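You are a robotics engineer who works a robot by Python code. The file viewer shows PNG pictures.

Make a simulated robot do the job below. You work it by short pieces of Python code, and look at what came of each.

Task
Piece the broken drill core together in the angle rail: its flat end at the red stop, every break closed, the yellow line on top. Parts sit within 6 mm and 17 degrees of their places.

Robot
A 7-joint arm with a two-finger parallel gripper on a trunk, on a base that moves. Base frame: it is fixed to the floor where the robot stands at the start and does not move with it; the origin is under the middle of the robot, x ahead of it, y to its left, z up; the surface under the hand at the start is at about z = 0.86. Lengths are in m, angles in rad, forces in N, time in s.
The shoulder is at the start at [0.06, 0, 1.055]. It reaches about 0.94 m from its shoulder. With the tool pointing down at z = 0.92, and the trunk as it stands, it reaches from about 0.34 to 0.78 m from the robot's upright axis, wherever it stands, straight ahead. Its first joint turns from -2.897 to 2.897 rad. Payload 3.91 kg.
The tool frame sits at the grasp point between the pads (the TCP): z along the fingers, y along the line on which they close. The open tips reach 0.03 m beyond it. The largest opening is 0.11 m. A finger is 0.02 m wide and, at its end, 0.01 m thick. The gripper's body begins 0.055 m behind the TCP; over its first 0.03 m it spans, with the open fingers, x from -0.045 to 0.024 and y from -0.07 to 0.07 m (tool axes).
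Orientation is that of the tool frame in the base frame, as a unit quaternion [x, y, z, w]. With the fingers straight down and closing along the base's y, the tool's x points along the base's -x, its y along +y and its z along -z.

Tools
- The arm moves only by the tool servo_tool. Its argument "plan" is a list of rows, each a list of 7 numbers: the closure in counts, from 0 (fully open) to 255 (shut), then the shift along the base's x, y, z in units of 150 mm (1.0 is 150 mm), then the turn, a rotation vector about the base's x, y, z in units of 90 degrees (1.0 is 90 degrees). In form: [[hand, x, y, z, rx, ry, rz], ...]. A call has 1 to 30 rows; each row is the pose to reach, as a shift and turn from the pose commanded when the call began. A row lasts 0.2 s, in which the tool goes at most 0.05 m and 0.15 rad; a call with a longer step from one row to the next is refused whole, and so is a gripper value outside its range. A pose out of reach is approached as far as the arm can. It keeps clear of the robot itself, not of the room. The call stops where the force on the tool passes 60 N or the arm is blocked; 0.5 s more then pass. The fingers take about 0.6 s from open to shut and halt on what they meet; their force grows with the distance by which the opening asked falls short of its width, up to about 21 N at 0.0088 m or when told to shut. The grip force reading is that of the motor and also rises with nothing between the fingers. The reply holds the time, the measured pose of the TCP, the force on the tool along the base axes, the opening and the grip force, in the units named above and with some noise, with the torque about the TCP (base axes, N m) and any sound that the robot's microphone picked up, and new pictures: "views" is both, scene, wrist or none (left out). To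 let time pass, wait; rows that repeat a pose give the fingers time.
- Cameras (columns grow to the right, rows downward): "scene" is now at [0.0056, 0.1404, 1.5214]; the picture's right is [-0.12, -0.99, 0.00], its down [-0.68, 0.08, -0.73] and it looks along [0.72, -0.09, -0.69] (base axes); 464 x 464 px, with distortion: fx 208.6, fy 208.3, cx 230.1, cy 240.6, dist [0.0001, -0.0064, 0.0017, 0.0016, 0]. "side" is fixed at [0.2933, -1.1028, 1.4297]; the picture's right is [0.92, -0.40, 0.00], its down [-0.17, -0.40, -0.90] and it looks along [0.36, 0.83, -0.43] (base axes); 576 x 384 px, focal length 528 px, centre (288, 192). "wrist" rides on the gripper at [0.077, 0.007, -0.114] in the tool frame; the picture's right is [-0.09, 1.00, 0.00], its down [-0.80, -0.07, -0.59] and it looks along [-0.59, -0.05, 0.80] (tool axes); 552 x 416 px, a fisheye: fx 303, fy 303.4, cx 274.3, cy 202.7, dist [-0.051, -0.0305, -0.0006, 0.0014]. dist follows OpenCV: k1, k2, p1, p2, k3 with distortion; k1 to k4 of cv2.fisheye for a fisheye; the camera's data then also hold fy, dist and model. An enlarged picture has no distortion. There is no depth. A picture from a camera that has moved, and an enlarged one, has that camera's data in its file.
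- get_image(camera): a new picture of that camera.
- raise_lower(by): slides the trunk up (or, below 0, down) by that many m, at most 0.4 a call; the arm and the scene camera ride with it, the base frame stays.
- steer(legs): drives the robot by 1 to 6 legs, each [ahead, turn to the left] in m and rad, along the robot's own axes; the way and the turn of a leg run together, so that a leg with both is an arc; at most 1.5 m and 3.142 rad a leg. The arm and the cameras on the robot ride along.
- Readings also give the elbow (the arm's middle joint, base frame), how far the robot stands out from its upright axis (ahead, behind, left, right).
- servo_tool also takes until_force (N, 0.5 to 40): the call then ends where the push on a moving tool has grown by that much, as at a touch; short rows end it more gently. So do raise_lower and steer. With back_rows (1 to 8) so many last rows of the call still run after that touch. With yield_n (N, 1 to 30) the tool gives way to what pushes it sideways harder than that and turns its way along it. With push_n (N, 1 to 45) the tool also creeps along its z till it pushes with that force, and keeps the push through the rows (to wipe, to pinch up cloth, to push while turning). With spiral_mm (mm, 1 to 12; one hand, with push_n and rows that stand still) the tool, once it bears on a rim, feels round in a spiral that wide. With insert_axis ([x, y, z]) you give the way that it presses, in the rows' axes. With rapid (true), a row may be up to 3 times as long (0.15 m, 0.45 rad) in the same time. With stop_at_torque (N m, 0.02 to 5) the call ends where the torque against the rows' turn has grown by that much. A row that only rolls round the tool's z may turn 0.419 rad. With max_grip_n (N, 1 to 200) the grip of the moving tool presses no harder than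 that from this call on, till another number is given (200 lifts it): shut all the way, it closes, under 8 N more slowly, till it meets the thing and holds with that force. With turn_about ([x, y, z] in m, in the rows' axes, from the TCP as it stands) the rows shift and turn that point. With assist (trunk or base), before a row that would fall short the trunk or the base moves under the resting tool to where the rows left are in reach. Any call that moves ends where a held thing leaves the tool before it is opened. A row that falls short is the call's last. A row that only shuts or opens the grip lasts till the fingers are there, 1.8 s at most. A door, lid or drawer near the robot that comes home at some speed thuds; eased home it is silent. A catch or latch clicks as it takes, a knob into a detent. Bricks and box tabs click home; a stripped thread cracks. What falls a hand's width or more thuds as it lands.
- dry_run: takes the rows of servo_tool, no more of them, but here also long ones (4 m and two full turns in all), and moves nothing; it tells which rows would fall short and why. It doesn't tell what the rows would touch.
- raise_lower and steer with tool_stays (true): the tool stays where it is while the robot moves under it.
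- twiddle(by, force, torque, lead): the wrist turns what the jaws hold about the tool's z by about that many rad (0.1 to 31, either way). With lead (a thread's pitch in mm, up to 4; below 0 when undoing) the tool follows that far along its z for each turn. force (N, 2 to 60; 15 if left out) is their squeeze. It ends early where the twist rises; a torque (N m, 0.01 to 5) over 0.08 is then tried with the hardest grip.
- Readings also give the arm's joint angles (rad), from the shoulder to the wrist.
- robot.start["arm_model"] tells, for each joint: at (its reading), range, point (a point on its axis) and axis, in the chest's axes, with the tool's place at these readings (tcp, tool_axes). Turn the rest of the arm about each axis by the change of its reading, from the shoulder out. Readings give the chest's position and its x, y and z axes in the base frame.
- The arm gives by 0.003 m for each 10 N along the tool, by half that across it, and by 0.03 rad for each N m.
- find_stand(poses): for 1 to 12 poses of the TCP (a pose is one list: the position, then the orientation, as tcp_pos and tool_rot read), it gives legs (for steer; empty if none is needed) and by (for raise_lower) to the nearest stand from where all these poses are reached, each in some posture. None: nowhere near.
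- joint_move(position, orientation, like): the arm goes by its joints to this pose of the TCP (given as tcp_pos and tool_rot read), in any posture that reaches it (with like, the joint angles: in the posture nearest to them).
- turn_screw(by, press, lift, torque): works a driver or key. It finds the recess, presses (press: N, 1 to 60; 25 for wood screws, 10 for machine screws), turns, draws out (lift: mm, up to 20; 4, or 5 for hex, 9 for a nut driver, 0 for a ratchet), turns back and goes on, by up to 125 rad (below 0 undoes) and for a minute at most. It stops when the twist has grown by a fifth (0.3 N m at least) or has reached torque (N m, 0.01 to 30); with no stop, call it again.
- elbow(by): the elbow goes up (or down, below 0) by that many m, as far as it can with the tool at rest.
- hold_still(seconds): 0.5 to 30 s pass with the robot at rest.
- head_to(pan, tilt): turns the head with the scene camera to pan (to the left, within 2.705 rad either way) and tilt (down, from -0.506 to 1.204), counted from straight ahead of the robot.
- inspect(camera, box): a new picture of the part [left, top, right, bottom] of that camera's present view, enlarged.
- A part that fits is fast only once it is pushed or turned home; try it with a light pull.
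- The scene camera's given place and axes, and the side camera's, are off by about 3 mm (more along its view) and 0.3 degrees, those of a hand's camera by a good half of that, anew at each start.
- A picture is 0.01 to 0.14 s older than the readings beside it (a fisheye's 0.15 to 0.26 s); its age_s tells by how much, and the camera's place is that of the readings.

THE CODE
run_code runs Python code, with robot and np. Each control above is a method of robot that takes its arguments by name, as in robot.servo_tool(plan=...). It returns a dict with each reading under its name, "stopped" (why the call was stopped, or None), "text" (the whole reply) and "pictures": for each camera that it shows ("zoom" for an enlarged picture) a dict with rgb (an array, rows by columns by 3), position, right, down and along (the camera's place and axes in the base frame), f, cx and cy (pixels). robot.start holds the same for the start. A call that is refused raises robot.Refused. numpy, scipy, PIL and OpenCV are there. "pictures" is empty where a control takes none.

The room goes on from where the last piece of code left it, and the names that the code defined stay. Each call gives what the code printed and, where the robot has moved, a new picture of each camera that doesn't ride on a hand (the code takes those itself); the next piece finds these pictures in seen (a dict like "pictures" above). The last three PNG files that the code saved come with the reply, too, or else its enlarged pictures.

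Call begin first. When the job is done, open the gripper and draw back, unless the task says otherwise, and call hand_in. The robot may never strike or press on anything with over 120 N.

Request:
begin()

```text
The code runs in /workdir/runs/start0.
t: 0.0
tcp_pos: [0.3807, 0.0117, 1.1796]
tool_rot: [0.0, 1.0, 0.0, 0.0]
wrist_force: [0.2, 0.4, 0.0]
wrist_torque: [-0.02, 0.03, -0.04]
opening: 0.1099
finger_force: 0.0
joint angles: [-0.164, -0.173, -0.112, 1.997, -0.019, 1.318, 0.059]
elbow: [0.0326, -0.0108, 1.4386]
trunk travel left (down, up): [-0.5, 0.11]
robot x, y, heading: [0.0035, 0.0007, 0.002]
stands out: [0.425, 0.25, 0.258, 0.258]
chest position: [-0.0001, -0.0003, 1.0546]
chest axes: [[1.0, 0.0, 0.0], [0.0, 1.0, -0.0001], [0.0, 0.0001, 1.0]]
head pan, tilt: [-0.119, 0.756]
at 0 s; pictures: scene, side
```

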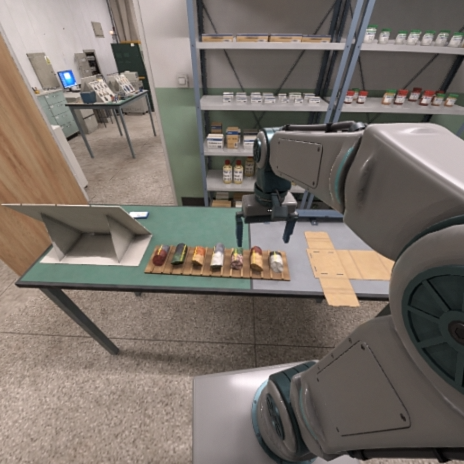

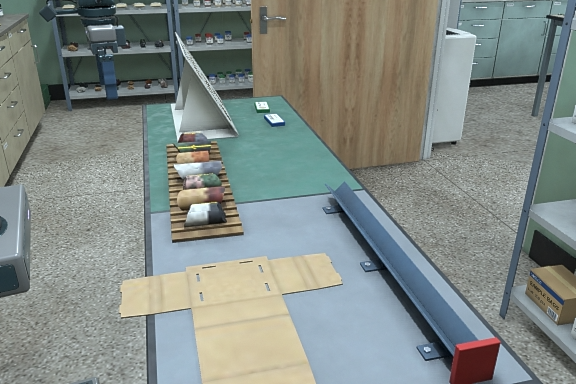

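```python
import numpy as np
from PIL import Image
print(robot.start.keys())
print(robot.start["arm_model"])
for k,v in robot.start["pictures"].items():
    print(k,{a:b for a,b in v.items() if a!='rgb'})
r=robot.inspect(camera="scene", box=[135,215,305,300])
Image.fromarray(r["pictures"]["zoom"]["rgb"]).save("a.png")
print({a:b for a,b in r["pictures"]["zoom"].items() if a!='rgb'}, r["pictures"]["zoom"]["rgb"].shape)
r=robot.inspect(camera="side", box=[140,120,280,250])
Image.fromarray(r["pictures"]["zoom"]["rgb"]).save("b.png")
r=robot.get_image(camera="wrist")
Image.fromarray(r["pictures"]["wrist"]["rgb"]).save("c.png")
print({a:b for a,b in r["pictures"]["wrist"].items() if a!='rgb'})
```

```text
dict_keys(['stopped', 'text', 't', 'tcp_pos', 'tool_rot', 'wrist_force', 'wrist_torque', 'opening', 'finger_force', 'joint angles', 'elbow', 'trunk travel left (down, up)', 'robot x, y, heading', 'stands out', 'chest position', 'chest axes', 'head pan, tilt', 'pictures', 'arm_model'])
{'at': [-0.16389, -0.17296, -0.11205, 1.99666, -0.0199, 1.31685, 0.05847], 'range': [[-2.86234, 2.86234], [-1.46608, 2.05949], [-2.56563, 2.56563], [0.03491, 2.56563], [-2.86234, 2.86234], [-2.00713, 2.00713], [-3.00197, 3.00197]], 'point': [[0.06, -0.0001, -0.1599], [0.06, -0.0001, 0.0001], [0.0406, -0.0033, 0.1124], [0.0326, -0.0089, 0.3809], [0.1504, -0.0028, 0.3893], [0.3804, 0.0107, 0.3295], [0.3804, 0.0107, 0.2595]], 'axis': [[0.0, 0.0001, -1.0], [-0.1631, 0.9866, 0.0001], [-0.1698, -0.0282, 0.9851], [-0.0535, 0.9984, 0.0193], [0.9663, 0.0566, -0.2511], [-0.0585, 0.9983, 0.0001], [0.0, 0.0001, -1.0]], 'slides': [False, False, False, False, False, False, False], 'tcp': [0.3804, 0.0107, 0.1245], 'tool_axes': [[-1.0, 0.0, 0.0], [0.0, 1.0, 0.0001], [0.0, 0.0001, -1.0]]}
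scene {'position': array([0.0056, 0.1404, 1.5214]), 'right': array([-1.177e-01, -9.930e-01,  1.000e-04]), 'down': array([-0.6816,  0.0807, -0.7273]), 'along': array([ 0.7222, -0.0857, -0.6864]), 'f': 208.6, 'cx': 230.1, 'cy': 240.6, 'fy': 208.3, 'dist': array([ 0.0001, -0.0064,  0.0017,  0.0016,  0.    ]), 'model': 'radial', 'age_s': 0.023}
wrist {'position': array([0.3044, 0.0182, 1.2943]), 'right': array([ 8.770e-02,  9.961e-01, -7.000e-04]), 'down': array([ 0.8012, -0.07  ,  0.5943]), 'along': array([ 0.592 , -0.0527, -0.8042]), 'f': 303.0, 'cx': 274.3, 'cy': 202.7, 'fy': 303.4, 'dist': array([-0.051 , -0.0305, -0.0006,  0.0014]), 'model': 'fisheye', 'age_s': 0.197}
side {'position': array([ 0.2933, -1.1028,  1.4297]), 'right': array([ 0.9173, -0.3982,  0.    ]), 'down': array([-0.1728, -0.398 , -0.901 ]), 'along': array([ 0.3587,  0.8265, -0.4339]), 'f': 527.5, 'cx': 288.0, 'cy': 192.0, 'age_s': 0.062}
{'position': array([0.0056, 0.1404, 1.5214]), 'right': array([-1.177e-01, -9.930e-01,  1.000e-04]), 'down': array([-0.6816,  0.0807, -0.7273]), 'along': array([ 0.7222, -0.0857, -0.6864]), 'f': 568.8, 'cx': 259.9, 'cy': 186.0, 'age_s': 0.023} (464, 464, 3)
{'position': array([0.3044, 0.0182, 1.2943]), 'right': array([ 8.770e-02,  9.961e-01, -7.000e-04]), 'down': array([ 0.8012, -0.07  ,  0.5943]), 'along': array([ 0.592 , -0.0527, -0.8042]), 'f': 303.0, 'cx': 274.3, 'cy': 202.7, 'fy': 303.4, 'dist': array([-0.051 , -0.0305, -0.0006,  0.0014]), 'model': 'fisheye', 'age_s': 0.197}
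at 0 s; pictures: a.png, b.png, c.png
```

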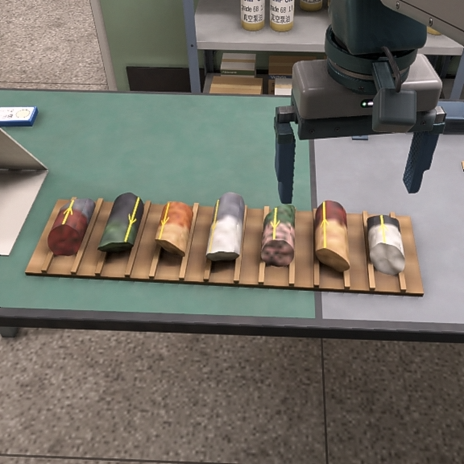

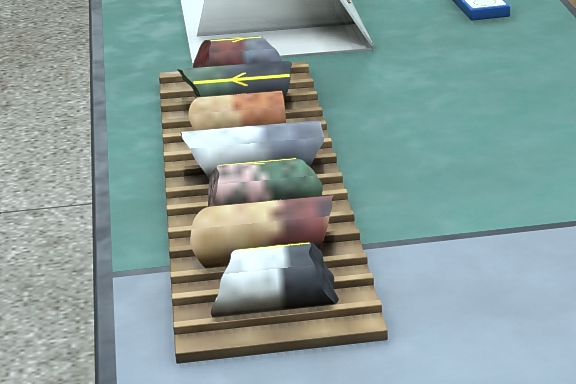

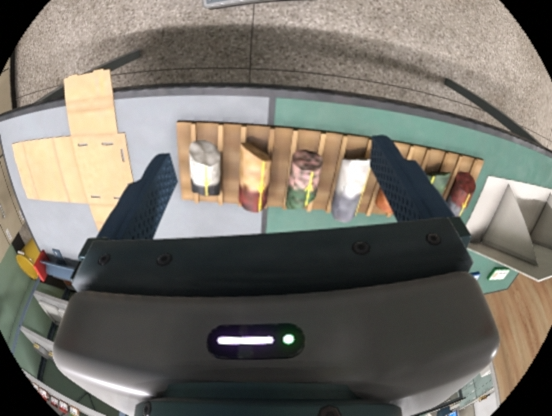

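```python
import cv2, time
from scipy.spatial.transform import Rotation as Rot
def cam_R(p): return np.stack([p['right'],p['down'],p['along']],1)
def ray(p,u,v):
    f=p['f']; fy=p.get('fy',f); K=np.array([[f,0,p['cx']],[0,fy,p['cy']],[0,0,1.]])
    pt=np.array([[[u,v]]],float)
    m=p.get('model')
    if m=='fisheye': x=cv2.fisheye.undistortPoints(pt,K,np.array(p['dist'],float))[0,0]
    elif m=='radial': x=cv2.undistortPoints(pt,K,np.array(p['dist'],float))[0,0]
    else: x=np.array([(u-p['cx'])/f,(v-p['cy'])/fy])
    d=cam_R(p)@np.array([x[0],x[1],1.]); return d/np.linalg.norm(d)
def hit(p,u,v,z):
    d=ray(p,u,v); o=np.array(p['position']); return o+d*(z-o[2])/d[2]
def proj(p,X):
    X=np.atleast_2d(np.array(X,float)); c=(X-np.array(p['position']))@cam_R(p)
    f=p['f']; fy=p.get('fy',f); K=np.array([[f,0,p['cx']],[0,fy,p['cy']],[0,0,1.]])
    m=p.get('model')
    if m=='fisheye': return cv2.fisheye.projectPoints(c.reshape(-1,1,3),np.zeros(3),np.zeros(3),K,np.array(p['dist'],float))[0][:,0]
    if m=='radial': return cv2.projectPoints(c.reshape(-1,1,3),np.zeros(3),np.zeros(3),K,np.array(p['dist'],float))[0][:,0]
    return np.stack([c[:,0]/c[:,2]*f+p['cx'],c[:,1]/c[:,2]*fy+p['cy']],1)
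def tri(obs):
    A=np.zeros((3,3));b=np.zeros(3)
    for p,u,v in obs:
        d=ray(p,u,v);M=np.eye(3)-np.outer(d,d);A+=M;b+=M@np.array(p['position'])
    X=np.linalg.solve(A,b)
    return X,[np.round(proj(p,X)[0]-[u,v],1) for p,u,v in obs]
def save(p,name,s=1):
    im=Image.fromarray(p['rgb'] if isinstance(p,dict) else p)
    if s!=1: im=im.resize((int(im.width*s),int(im.height*s)),Image.LANCZOS)
    im.save(name)
def zoom(cam,box):
    return robot.inspect(camera=cam,box=list(box))["pictures"]["zoom"]
Z1=zoom("side",[310,170,530,384]); save(Z1,"a.png",1.5)
Z2=zoom("scene",[145,235,225,285]); save(Z2,"b.png",2)
Z3=zoom("scene",[215,235,295,285]); save(Z3,"c.png",2)
S0=robot.start['pictures']['scene']; D0=robot.start['pictures']['side']
for uv in [(160,255),(179,254),(198,257),(217,256),(237,258),(256,258),(276,262)]:
    print(hit(S0,*uv,0.89))
for uv in [(340,195),(475,350),(330,210),(428,352)]:
    print(hit(D0,*uv,0.87))
```

```text
[0.61829028 0.35817192 0.89      ]
[0.61469735 0.28076086 0.89      ]
[0.58862649 0.20283859 0.89      ]
[0.58500786 0.12558797 0.89      ]
[0.56456357 0.04593038 0.89      ]
[ 0.5555734  -0.03044112  0.89      ]
[ 0.52540332 -0.1048791   0.89      ]
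[ 0.86462539 -0.10204692  0.87      ]
[ 0.79602097 -0.65256874  0.87      ]
[ 0.80625608 -0.16176886  0.87      ]
[ 0.72838858 -0.62785794  0.87      ]
at 0 s; pictures: a.png, b.png, c.png
```

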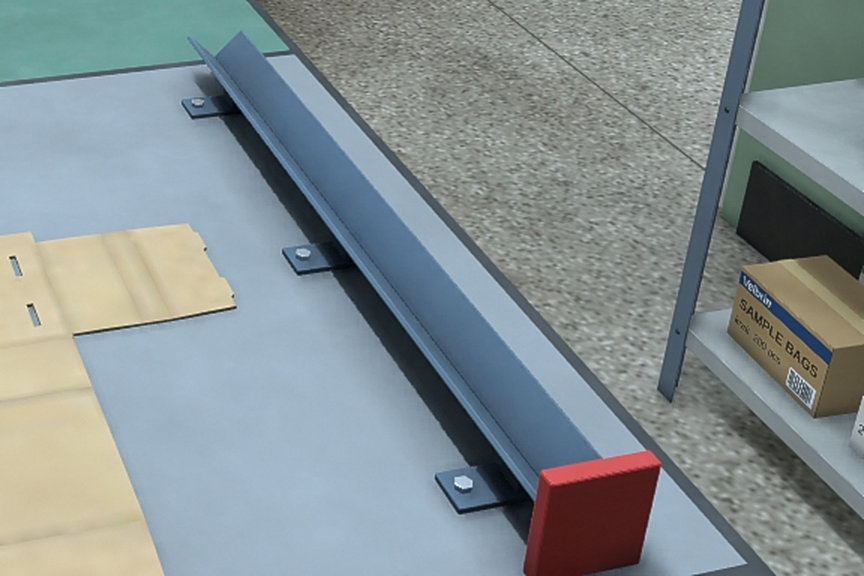

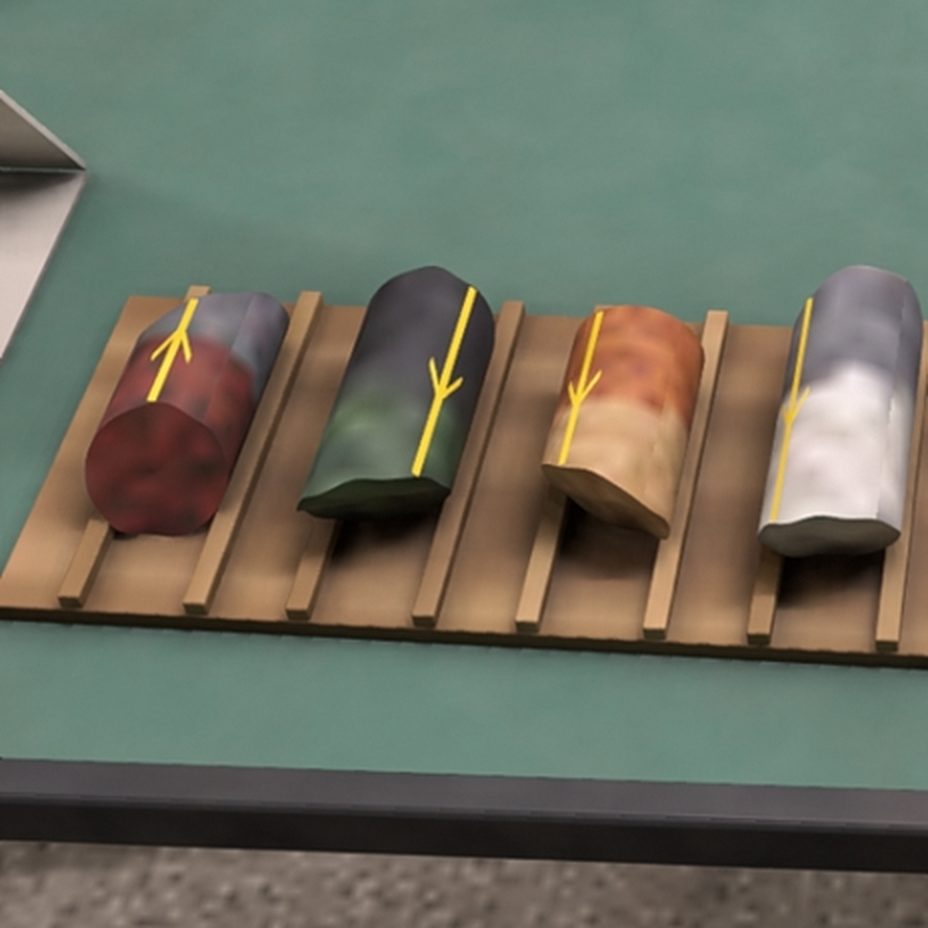

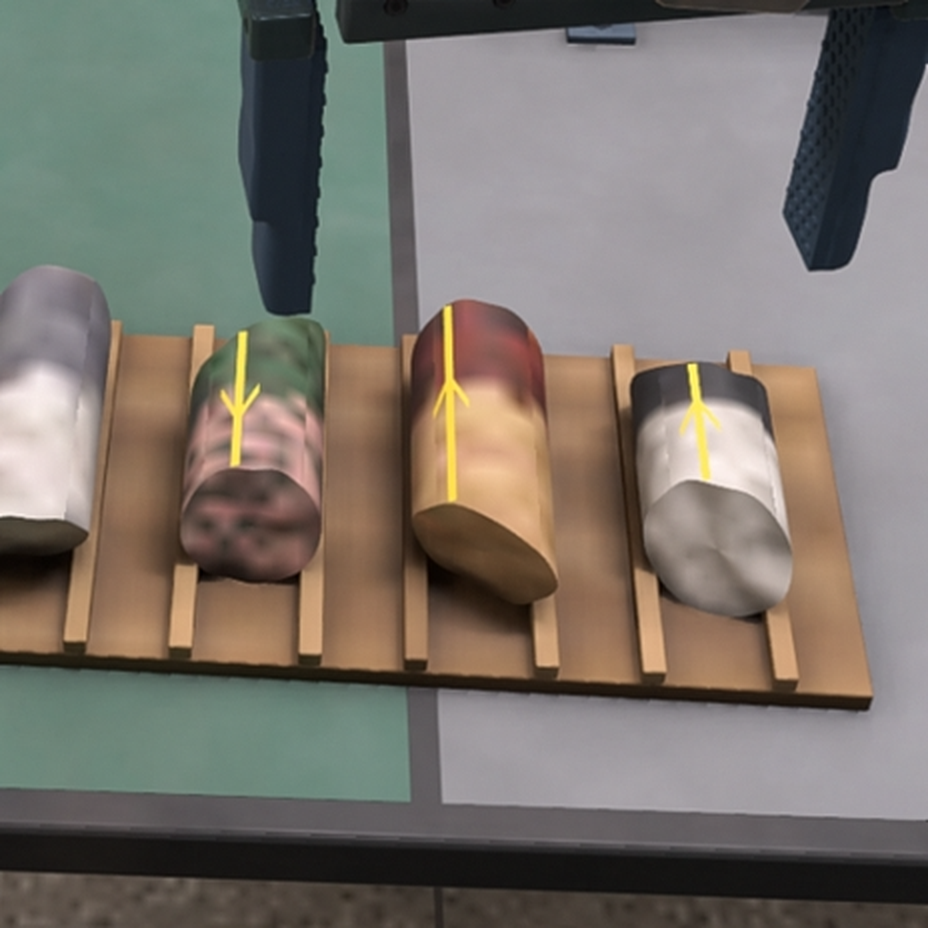

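```python
for uv in [(17,284),(200,290),(385,296)]:
    print('edge',hit(S0,*uv,0.86))
for z in (0.3,0.6,0.8,0.85): print(z,hit(S0,193,377,z),hit(S0,300,364,z))
print('leg',hit(S0,116,352,0))
r=robot.head_to(pan=-0.6,tilt=0.7); save(r['pictures']['scene'],'a.png',2); S1=r['pictures']['scene']
r=robot.head_to(pan=0.0,tilt=1.2); save(r['pictures']['scene'],'b.png',2); S2=r['pictures']['scene']
r=robot.head_to(pan=-1.3,tilt=0.9); save(r['pictures']['scene'],'c.png',2); S3=r['pictures']['scene']
print(r['text'])
```

```text
edge [0.55927198 0.8963094  0.86      ]
edge [0.4505272  0.19953875 0.86      ]
edge [ 0.34772147 -0.46173706  0.86      ]
0.3 [0.31839877 0.29212506 0.3       ] [ 0.31247669 -0.26399793  0.3       ]
0.6 [0.24156921 0.25485838 0.6       ] [ 0.2371017 -0.1646698  0.6      ]
0.8 [0.1903495  0.23001393 0.8       ] [ 0.18685171 -0.09845105  0.8       ]
0.85 [0.17754457 0.22380282 0.85      ] [ 0.17428922 -0.08189636  0.85      ]
leg [0.60286971 0.85150378 0.        ]
t: 4.6
tcp_pos: [0.3807, 0.0117, 1.1796]
tool_rot: [0.0, 1.0, 0.0, 0.0]
wrist_force: [0.3, 0.4, -0.2]
wrist_torque: [0.02, -0.02, -0.01]
opening: 0.1099
finger_force: 0.1
joint angles: [-0.164, -0.173, -0.112, 1.997, -0.019, 1.318, 0.059]
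elbow: [0.0326, -0.0108, 1.4386]
trunk travel left (down, up): [-0.5, 0.11]
robot x, y, heading: [0.0035, 0.0007, 0.002]
stands out: [0.425, 0.25, 0.258, 0.258]
chest position: [-0.0001, -0.0003, 1.0546]
chest axes: [[1.0, 0.0, 0.0], [0.0, 1.0, -0.0001], [0.0, 0.0001, 1.0]]
head pan, tilt: [-1.302, 0.901]
at 5 s; pictures: scene, side, a.png, b.png, c.png
```

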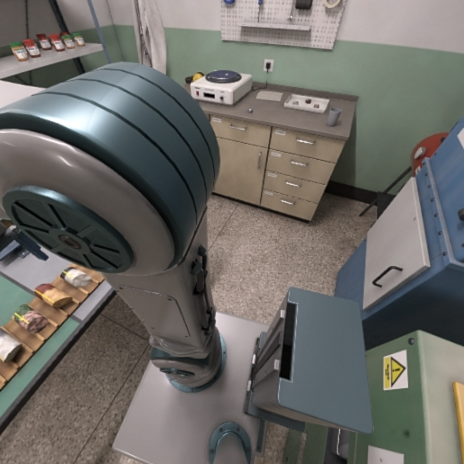

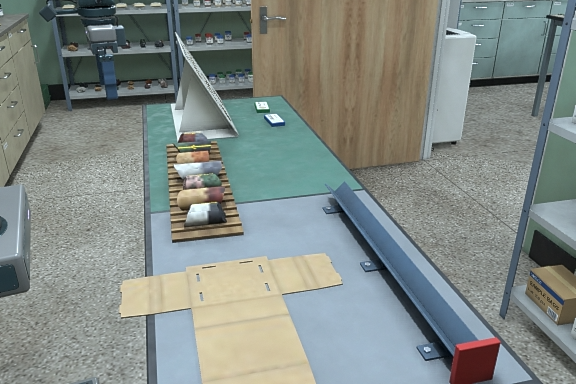

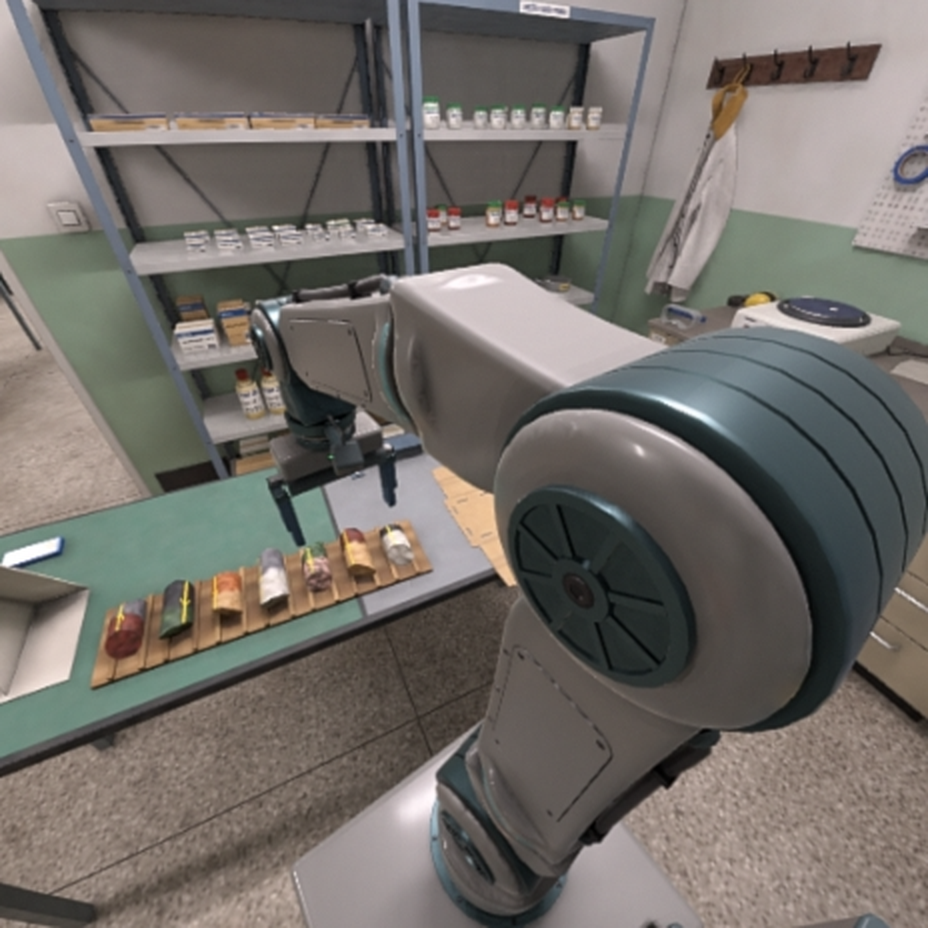

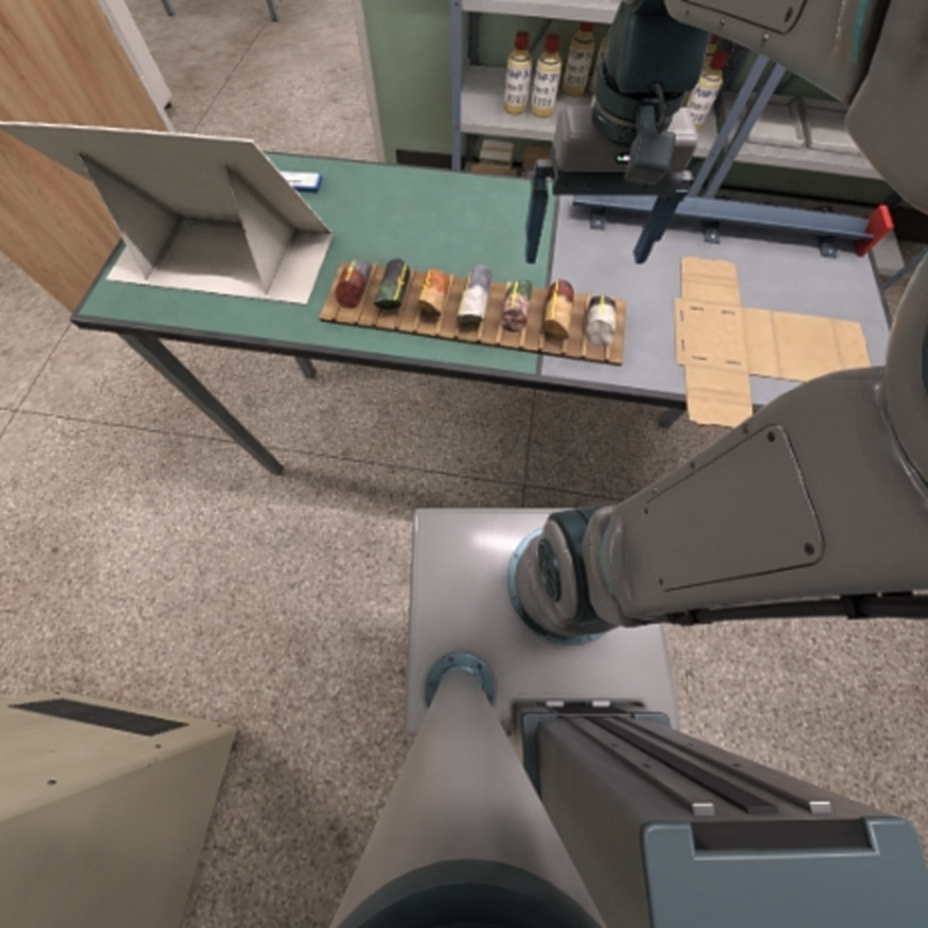

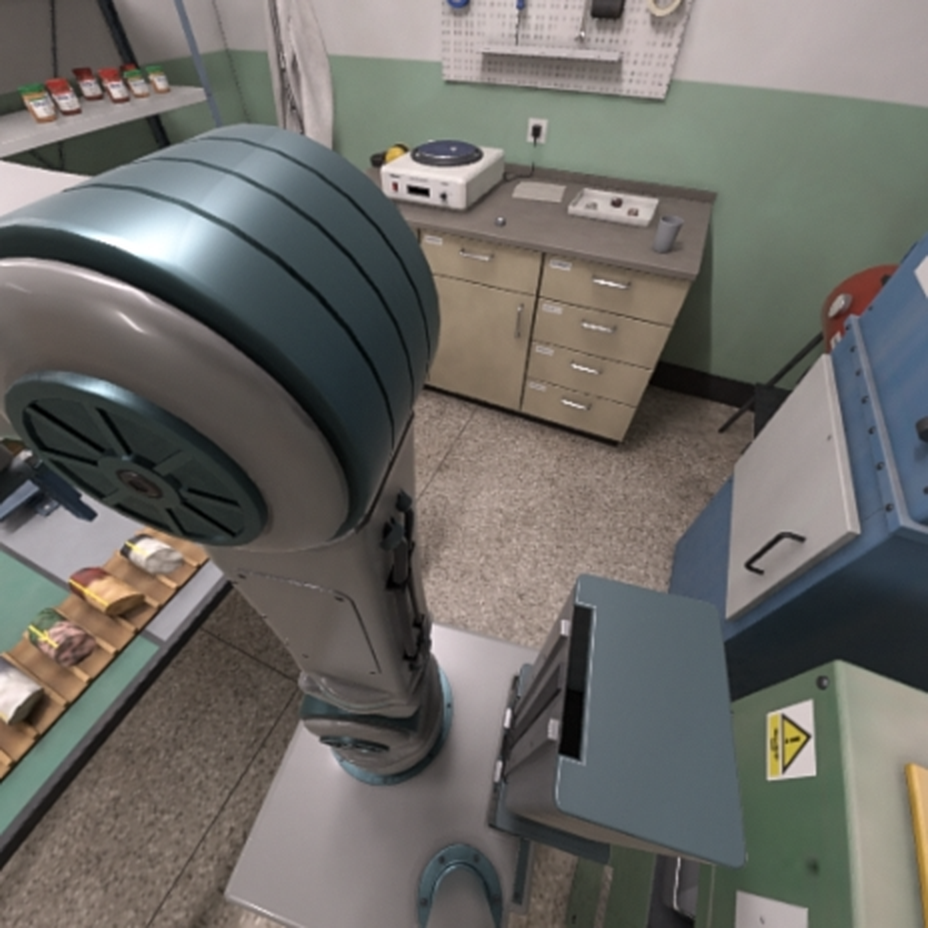

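```python
r=robot.head_to(pan=0.0,tilt=1.2); S2=r['pictures']['scene']
Za=zoom("scene",[275,85,335,130]); save(Za,"a.png",2)
Zb=zoom("scene",[400,90,460,140]); save(Zb,"b.png",2)
Zc=zoom("side",[0,150,160,384]); save(Zc,"c.png",1.5)
print(Za['rgb'].shape,Zb['rgb'].shape,Zc['rgb'].shape,Z1['rgb'].shape)
```

```text
(464, 464, 3) (464, 464, 3) (384, 576, 3) (384, 576, 3)
at 6 s; pictures: scene, side, a.png, b.png, c.png
```

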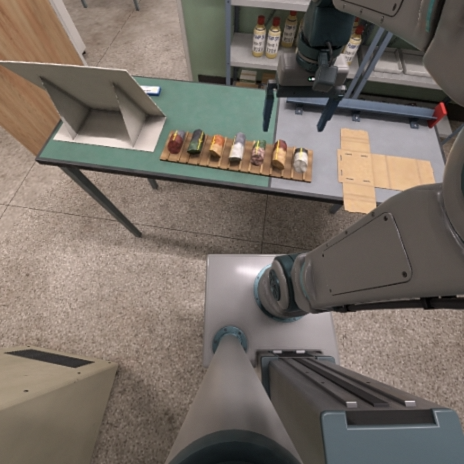

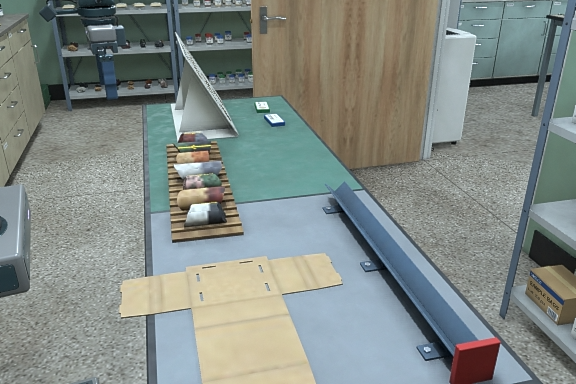

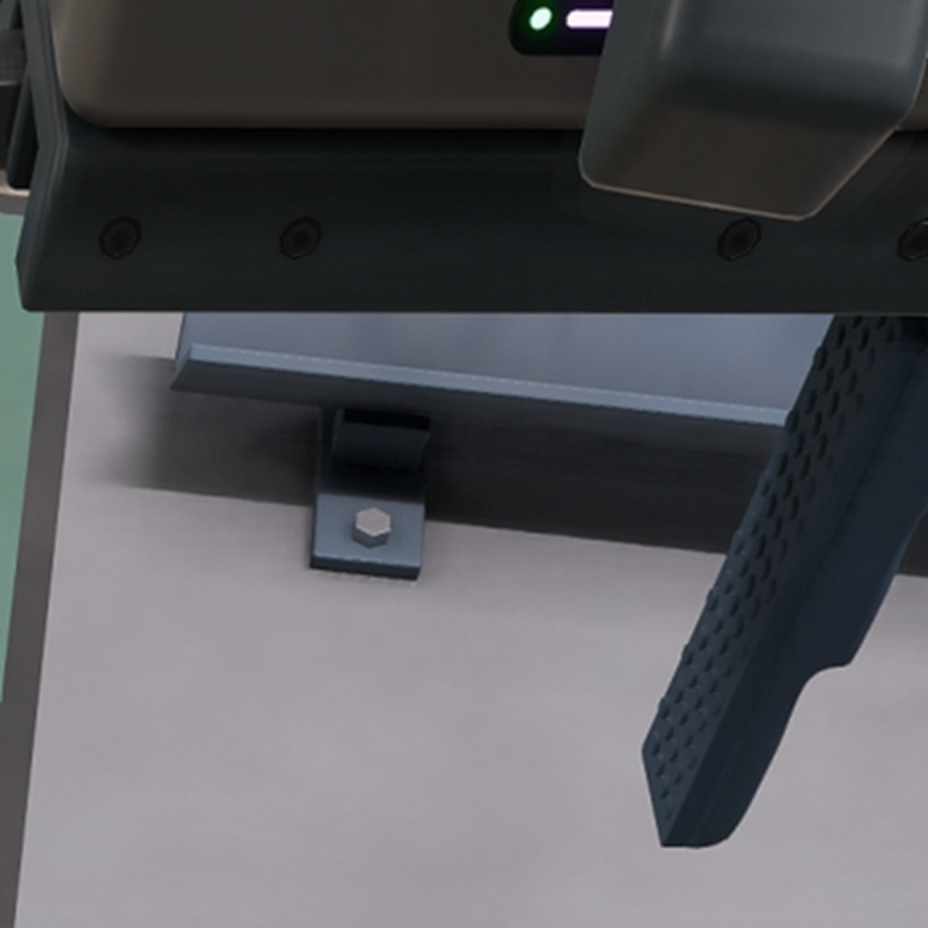

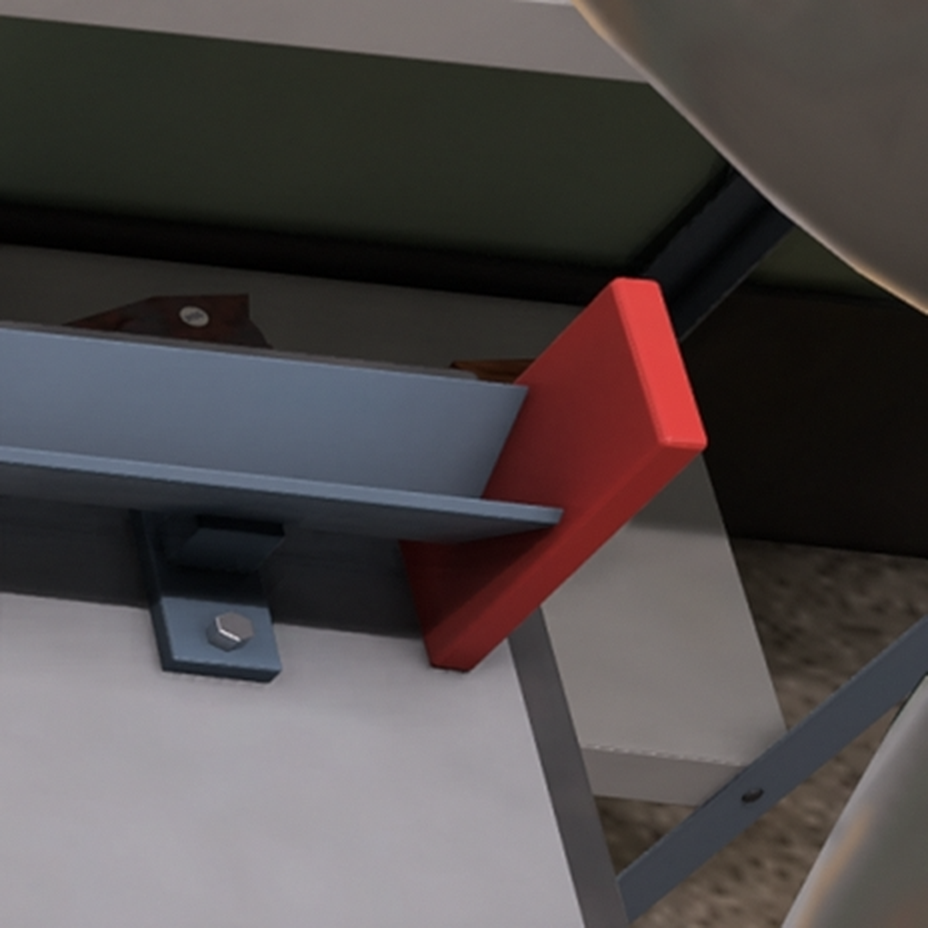

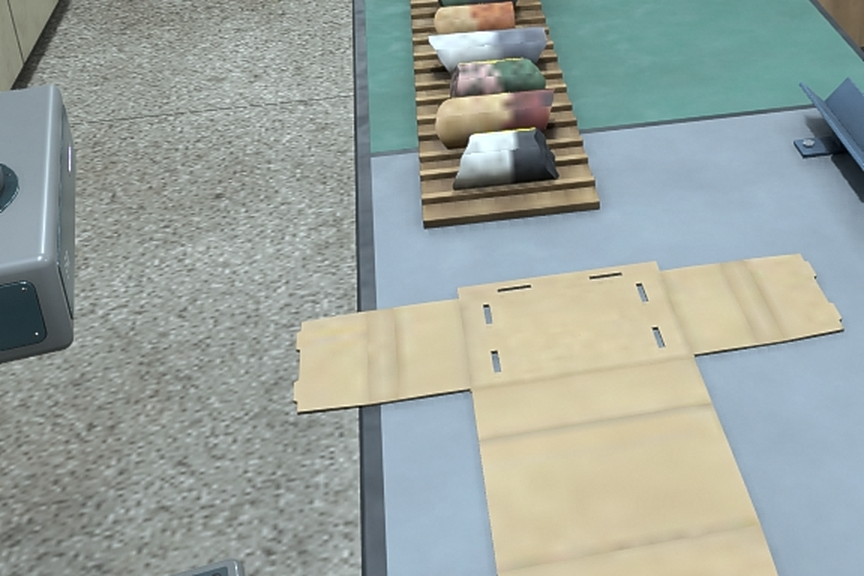

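```python
def T2(*obs):
    X,e=tri([(p,u/s-0.5+0.5/s,v/s-0.5+0.5/s) for p,u,v,s in obs]); return X,e
hd=-0.1545; Nn=np.array([np.cos(hd),np.sin(hd),0]); Tt=np.array([-np.sin(hd),np.cos(hd),0])
def NT(X): return np.round([X@Nn,X@Tt,X[2]],4)
for name,obs in {
 'bolt1':[(Za,372,522,2),(Z1,198,102,1.5)],
 'bolt3':[(Zb,232,628,2),(Z1,463,483,1.5)],
 'near rail corner open':[(Za,192,346,2),(Z1,191,37,1.5)],
 'stop near top outer':[(Zb,706,443,2),(Z1,545,485,1.5)],
 'stop far top outer':[(Zb,657,282,2),(Z1,660,463,1.5)],
 'stop near top inner':[(Zb,665,440,2),(Z1,539,472,1.5)],
 'stop far top inner':[(Zb,617,280,2),(Z1,650,451,1.5)],
 'foot1 near corner':[(Za,418,578,2),(Z1,189,119,1.5)],
 'foot3 near corner':[(Zb,277,680,2),(Z1,457,514,1.5)],
 'flap corner left':[(S2,345,210,1),(Zc,302,322,1.5)],
 'flap corner right':[(S2,375,213,1),(Zc,298,411,1.5)],
 'plate right front top':[(S2,325,254,1),(Zc,52,258,1.5)],
 'plate left front top':[(S2,207.5,254,1),(Zc,57,86,1.5)],
 'rack near right':[(S2,311,181,1),(Zc,424,226,1.5)],
 }.items():
    X,e=T2(*obs); print(name,X.round(4),NT(X),e)
```

```text
bolt1 [ 0.8126 -0.1429  0.8659] [ 0.8249 -0.0162  0.8659] [array([-0.1,  1.2]), array([ 0.2, -0.4])]
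bolt3 [ 0.7363 -0.6166  0.8637] [ 0.8224 -0.4959  0.8637] [array([-0.2,  1.6]), array([ 0.5, -0.7])]
near rail corner open [ 0.8335 -0.0867  0.9001] [0.8369 0.0426 0.9001] [array([-0.1,  1.5]), array([ 0.2, -0.4])]
stop near top outer [ 0.7267 -0.6862  0.9251] [ 0.8237 -0.5662  0.9251] [array([-0.9,  3.9]), array([ 1.2, -1.9])]
stop far top outer [ 0.7903 -0.6977  0.925 ] [ 0.8883 -0.5677  0.925 ] [array([-0.3,  1.1]), array([ 0.3, -0.5])]
stop near top inner [ 0.7298 -0.6774  0.9245] [ 0.8254 -0.557   0.9245] [array([-0.5,  2.3]), array([ 0.7, -1.1])]
stop far top inner [ 0.7924 -0.6883  0.9244] [ 0.8889 -0.5582  0.9244] [array([-0.1,  0.5]), array([ 0.1, -0.2])]
foot1 near corner [ 0.798  -0.1558  0.8595] [ 0.8125 -0.0311  0.8595] [array([-0.1,  2.9]), array([ 0.5, -0.9])]
foot3 near corner [ 0.7232 -0.6301  0.8576] [ 0.8115 -0.5113  0.8576] [array([-0.3,  2.1]), array([ 0.7, -1. ])]
flap corner left [ 0.335  -0.2436  0.8615] [ 0.3685 -0.1892  0.8615] [array([0.1, 0.3]), array([ 0.7, -0.6])]
flap corner right [ 0.3211 -0.3446  0.86  ] [ 0.3703 -0.2911  0.86  ] [array([0.3, 1.1]), array([ 3.4, -2.5])]
plate right front top [ 0.1682 -0.1331  0.8946] [ 0.1866 -0.1056  0.8946] [array([-0.1, -0.2]), array([-0.5,  0.2])]
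plate left front top [0.1673 0.2175 0.8908] [0.1318 0.2406 0.8908] [array([0.1, 0.5]), array([ 1. , -0.5])]
rack near right [ 0.4504 -0.1431  0.8638] [ 0.4671 -0.0721  0.8638] [array([0.1, 1. ]), array([ 1.9, -1.9])]
at 6 s; pictures: none, as the robot has not moved
```

```python
ST={'r':robot.hold_still(seconds=0.5),'hand':0}
def pose():
    r=ST['r']; return np.array(r['tcp_pos'],float),Rot.from_quat(r['tool_rot'])
def W(n,t,z): return Nn*n+Tt*t+np.array([0,0,z])
def Rdown(xdir):
    x=np.array(xdir,float); x/=np.linalg.norm(x); z=np.array([0,0,-1.]); return Rot.from_matrix(np.stack([x,np.cross(z,x),z],1))
def rows_to(p,R,hand,step,astep,p0=None,R0=None,rv=None):
    if p0 is None: p0,R0=pose()
    d=np.array(p)-p0
    if rv is None: rv=(R*R0.inv()).as_rotvec() if R is not None else np.zeros(3)
    n=int(max(1,np.ceil(np.linalg.norm(d)/step),np.ceil(np.linalg.norm(rv)/astep)))
    if n>=4:
        w=np.ones(n+2); w[0]=w[-1]=0.35; w[1]=w[-2]=0.7; s=np.cumsum(w)/w.sum()
    else: s=np.arange(1,n+1)/n
    return [[hand,*(d*k/0.15),*(rv*k/(np.pi/2))] for k in s]
def servo(rows,**kw):
    r=robot.servo_tool(plan=[[float(x) for x in row] for row in rows],**kw); ST['r']=r
    if r['stopped']: print('STOPPED:',r['stopped'])
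    return r
def go(p,R=None,hand=None,step=0.04,astep=0.13,**kw):
    if hand is None: hand=ST['hand']
    ST['hand']=hand
    rows=rows_to(p,R,hand,step,astep)
    while len(rows)>30:
        r=servo(rows[:24],**kw)
        if r['stopped']: return r
        rows=rows_to(p,R,hand,step,astep)
    return servo(rows,**kw)
def show(tag=''):
    r=ST['r']; p,R=pose(); M=R.as_matrix(); B=np.stack([Nn,Tt,[0,0,1]])
    print(tag,'t',r['t'],'NTz',NT(p),'x',(B@M[:,0]).round(3),'z',(B@M[:,2]).round(3),'F',(B@np.array(r['wrist_force'])).round(1),'open',r['opening'],'grip',r['finger_force'],'q',r['joint angles'])
def wzoom(X,half):
    w=robot.get_image(camera='wrist')['pictures']['wrist']
    u,v=proj(w,X)[0]
    return w,zoom('wrist',[max(0,u-half*1.3),max(0,v-half),min(552,u+half*1.3),min(416,v+half)])
PT=dict(A=0.449,B=0.371,C=0.292,D=0.213,E=0.134,F=0.056,G=-0.023)
SV={}
Rn=Rdown(-Nn)
for k in 'GFE':
    go(W(0.56,PT[k],1.04),Rn); show(k)
    robot.hold_still(seconds=0.5)
    w,z=wzoom(W(0.56,PT[k],0.89),75); SV[k]=[w,z]
    save(z,f'{k}.png',1.6)
    print({a:b for a,b in z.items() if a!='rgb'})
```

```text
G t 9.2 NTz [ 0.561  -0.024   1.0396] x [-1.    -0.002 -0.004] z [ 0.004  0.002 -1.   ] F [-0.   0.8  0. ] open 0.1099 grip 0.1 q [0.038, 0.405, -0.239, 1.709, 0.112, 1.038, -0.162]
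{'position': array([ 0.4747, -0.091 ,  1.1548]), 'right': array([2.376e-01, 9.714e-01, 4.000e-04]), 'down': array([ 0.7781, -0.1905,  0.5986]), 'along': array([ 0.5816, -0.1419, -0.801 ]), 'f': 686.8, 'cx': 274.5, 'cy': 572.1, 'age_s': 0.18}
F t 10.6 NTz [0.5572 0.0562 1.0414] x [-1.     0.004  0.006] z [-0.006 -0.002 -1.   ] F [ 0.1  0.1 -0.3] open 0.1099 grip 0.0 q [-0.101, 0.4, -0.204, 1.712, 0.089, 1.044, 0.024]
{'position': array([ 0.4843, -0.0098,  1.1553]), 'right': array([ 0.2426,  0.9701, -0.001 ]), 'down': array([ 0.782, -0.195,  0.592]), 'along': array([ 0.5742, -0.1445, -0.8059]), 'f': 695.3, 'cx': 280.5, 'cy': 558.3, 'age_s': 0.203}
E t 12.0 NTz [0.5597 0.133  1.0397] x [-1.     0.004 -0.004] z [ 0.004 -0.002 -1.   ] F [-0.3 -0.   0. ] open 0.1099 grip 0.1 q [-0.218, 0.433, -0.171, 1.66, 0.08, 1.052, 0.182]
{'position': array([0.4976, 0.0638, 1.1533]), 'right': array([0.2417, 0.9703, 0.001 ]), 'down': array([ 0.7789, -0.1947,  0.5962]), 'along': array([ 0.5787, -0.1433, -0.8028]), 'f': 690.4, 'cx': 271.8, 'cy': 566.0, 'age_s': 0.193}
at 12 s; pictures: scene, side, G.png, F.png, E.png
```

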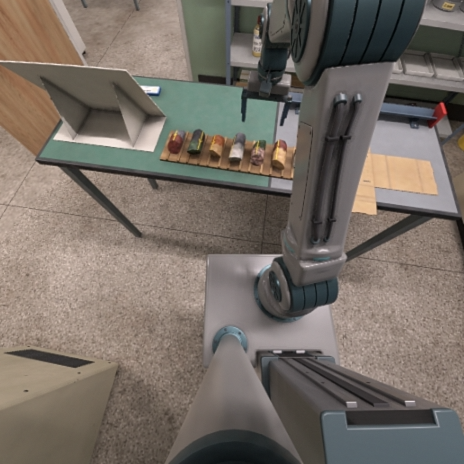

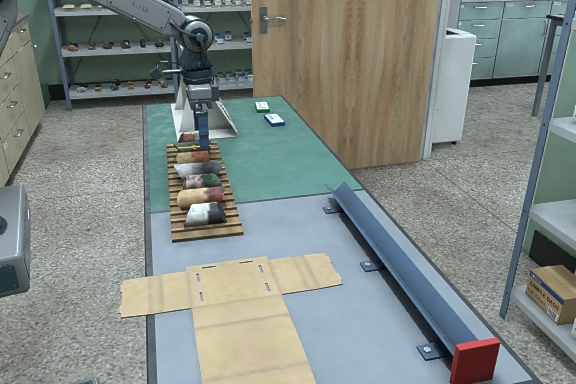

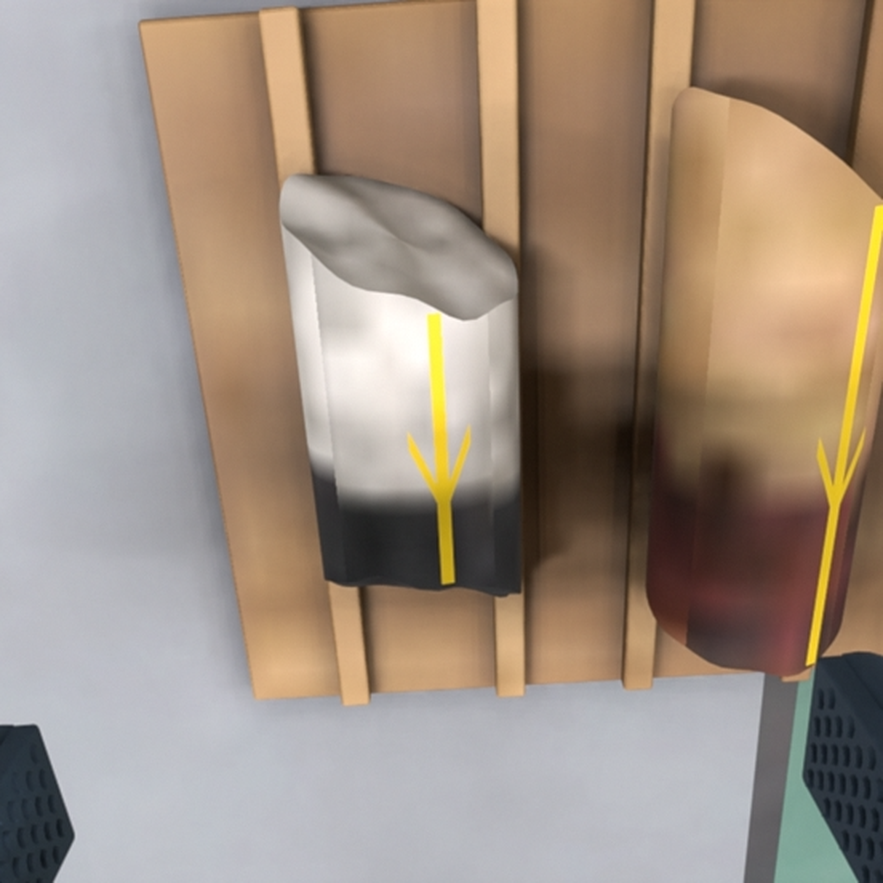

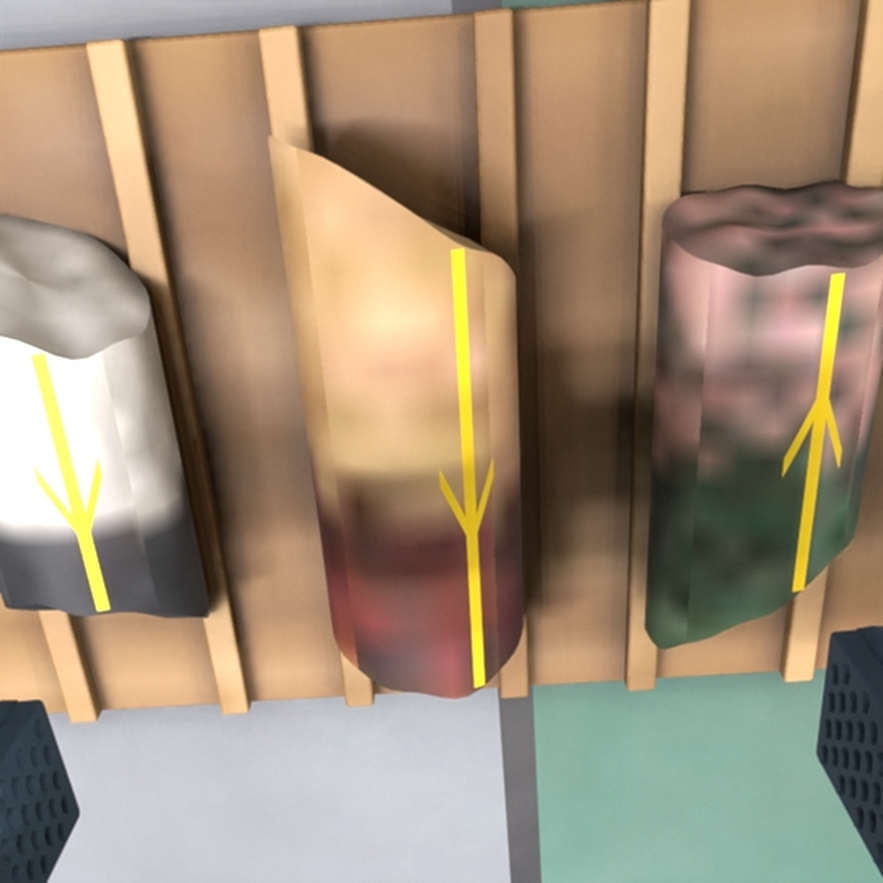

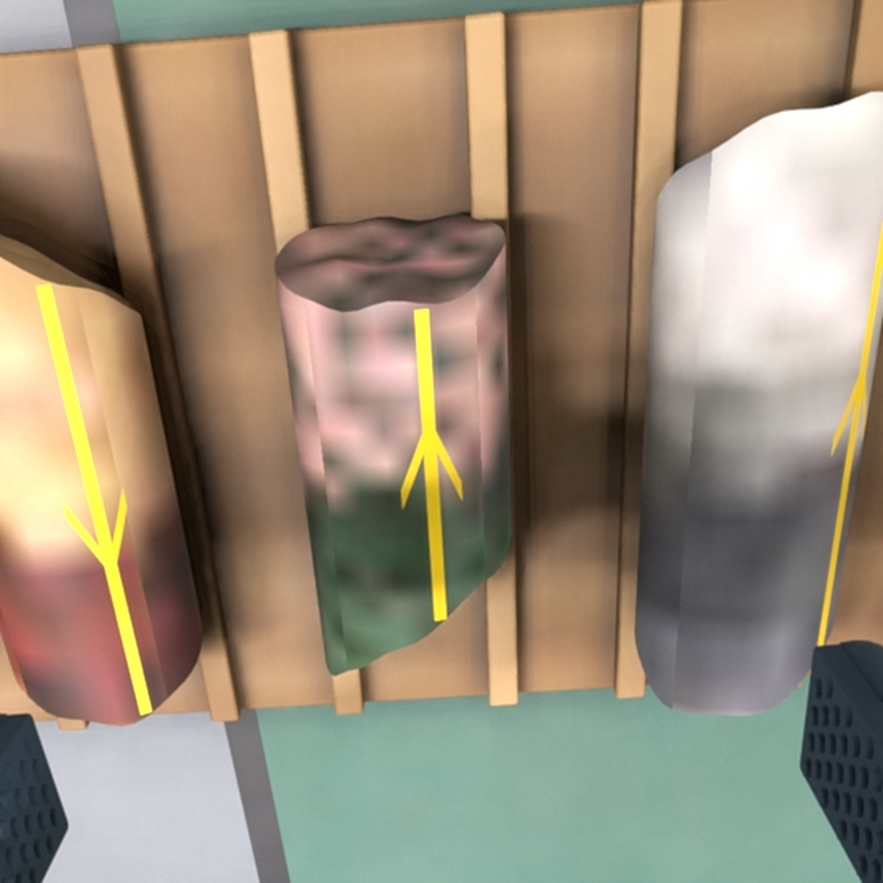

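```python
for name,obs in {
 'stand far bottom':[(S2,331,234,2),(D0,238,136,1)],
 'stand near bottom':[(S2,305,302,2),(D0,178,142,1)],
 'stand top':[(S2,252,141,2),(D0,176,33,1)]}.items():
    X,e=T2(*obs); print(name,NT(X),e)
for k in 'DCB':
    go(W(0.56,PT[k],1.04),Rn); show(k)
    robot.hold_still(seconds=0.5)
    w,z=wzoom(W(0.56,PT[k],0.89),75); SV[k]=[w,z]
    save(z,f'{k}.png',1.6)
```

```text
stand far bottom [0.7083 0.5383 0.8622] [array([0.1, 0.6]), array([ 0.3, -0.6])]
stand near bottom [0.5205 0.539  0.8601] [array([0.2, 0.9]), array([ 0.6, -0.9])]
stand top [0.53   0.5117 1.1689] [array([ -3.1, -11.4]), array([-3.1,  7.7])]
D t 13.4 NTz [0.5596 0.2113 1.0393] x [-1.    -0.006  0.006] z [-0.006  0.002 -1.   ] F [-0.2  0.9  0.5] open 0.1099 grip 0.1 q [-0.326, 0.497, -0.138, 1.559, 0.077, 1.096, 0.319]
C t 15.0 NTz [0.5632 0.2949 1.037 ] x [-1.    -0.006 -0.002] z [ 0.002  0.    -1.   ] F [-0.8  0.4  0.1] open 0.1099 grip 0.0 q [-0.435, 0.593, -0.113, 1.398, 0.07, 1.152, 0.463]
B t 16.3 NTz [0.5612 0.3723 1.0432] x [-1.     0.006 -0.002] z [ 0.002  0.    -1.   ] F [1.1 0.5 0.5] open 0.1099 grip 0.1 q [-0.527, 0.705, -0.099, 1.183, 0.068, 1.255, 0.59]
at 17 s; pictures: scene, side, D.png, C.png, B.png
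```

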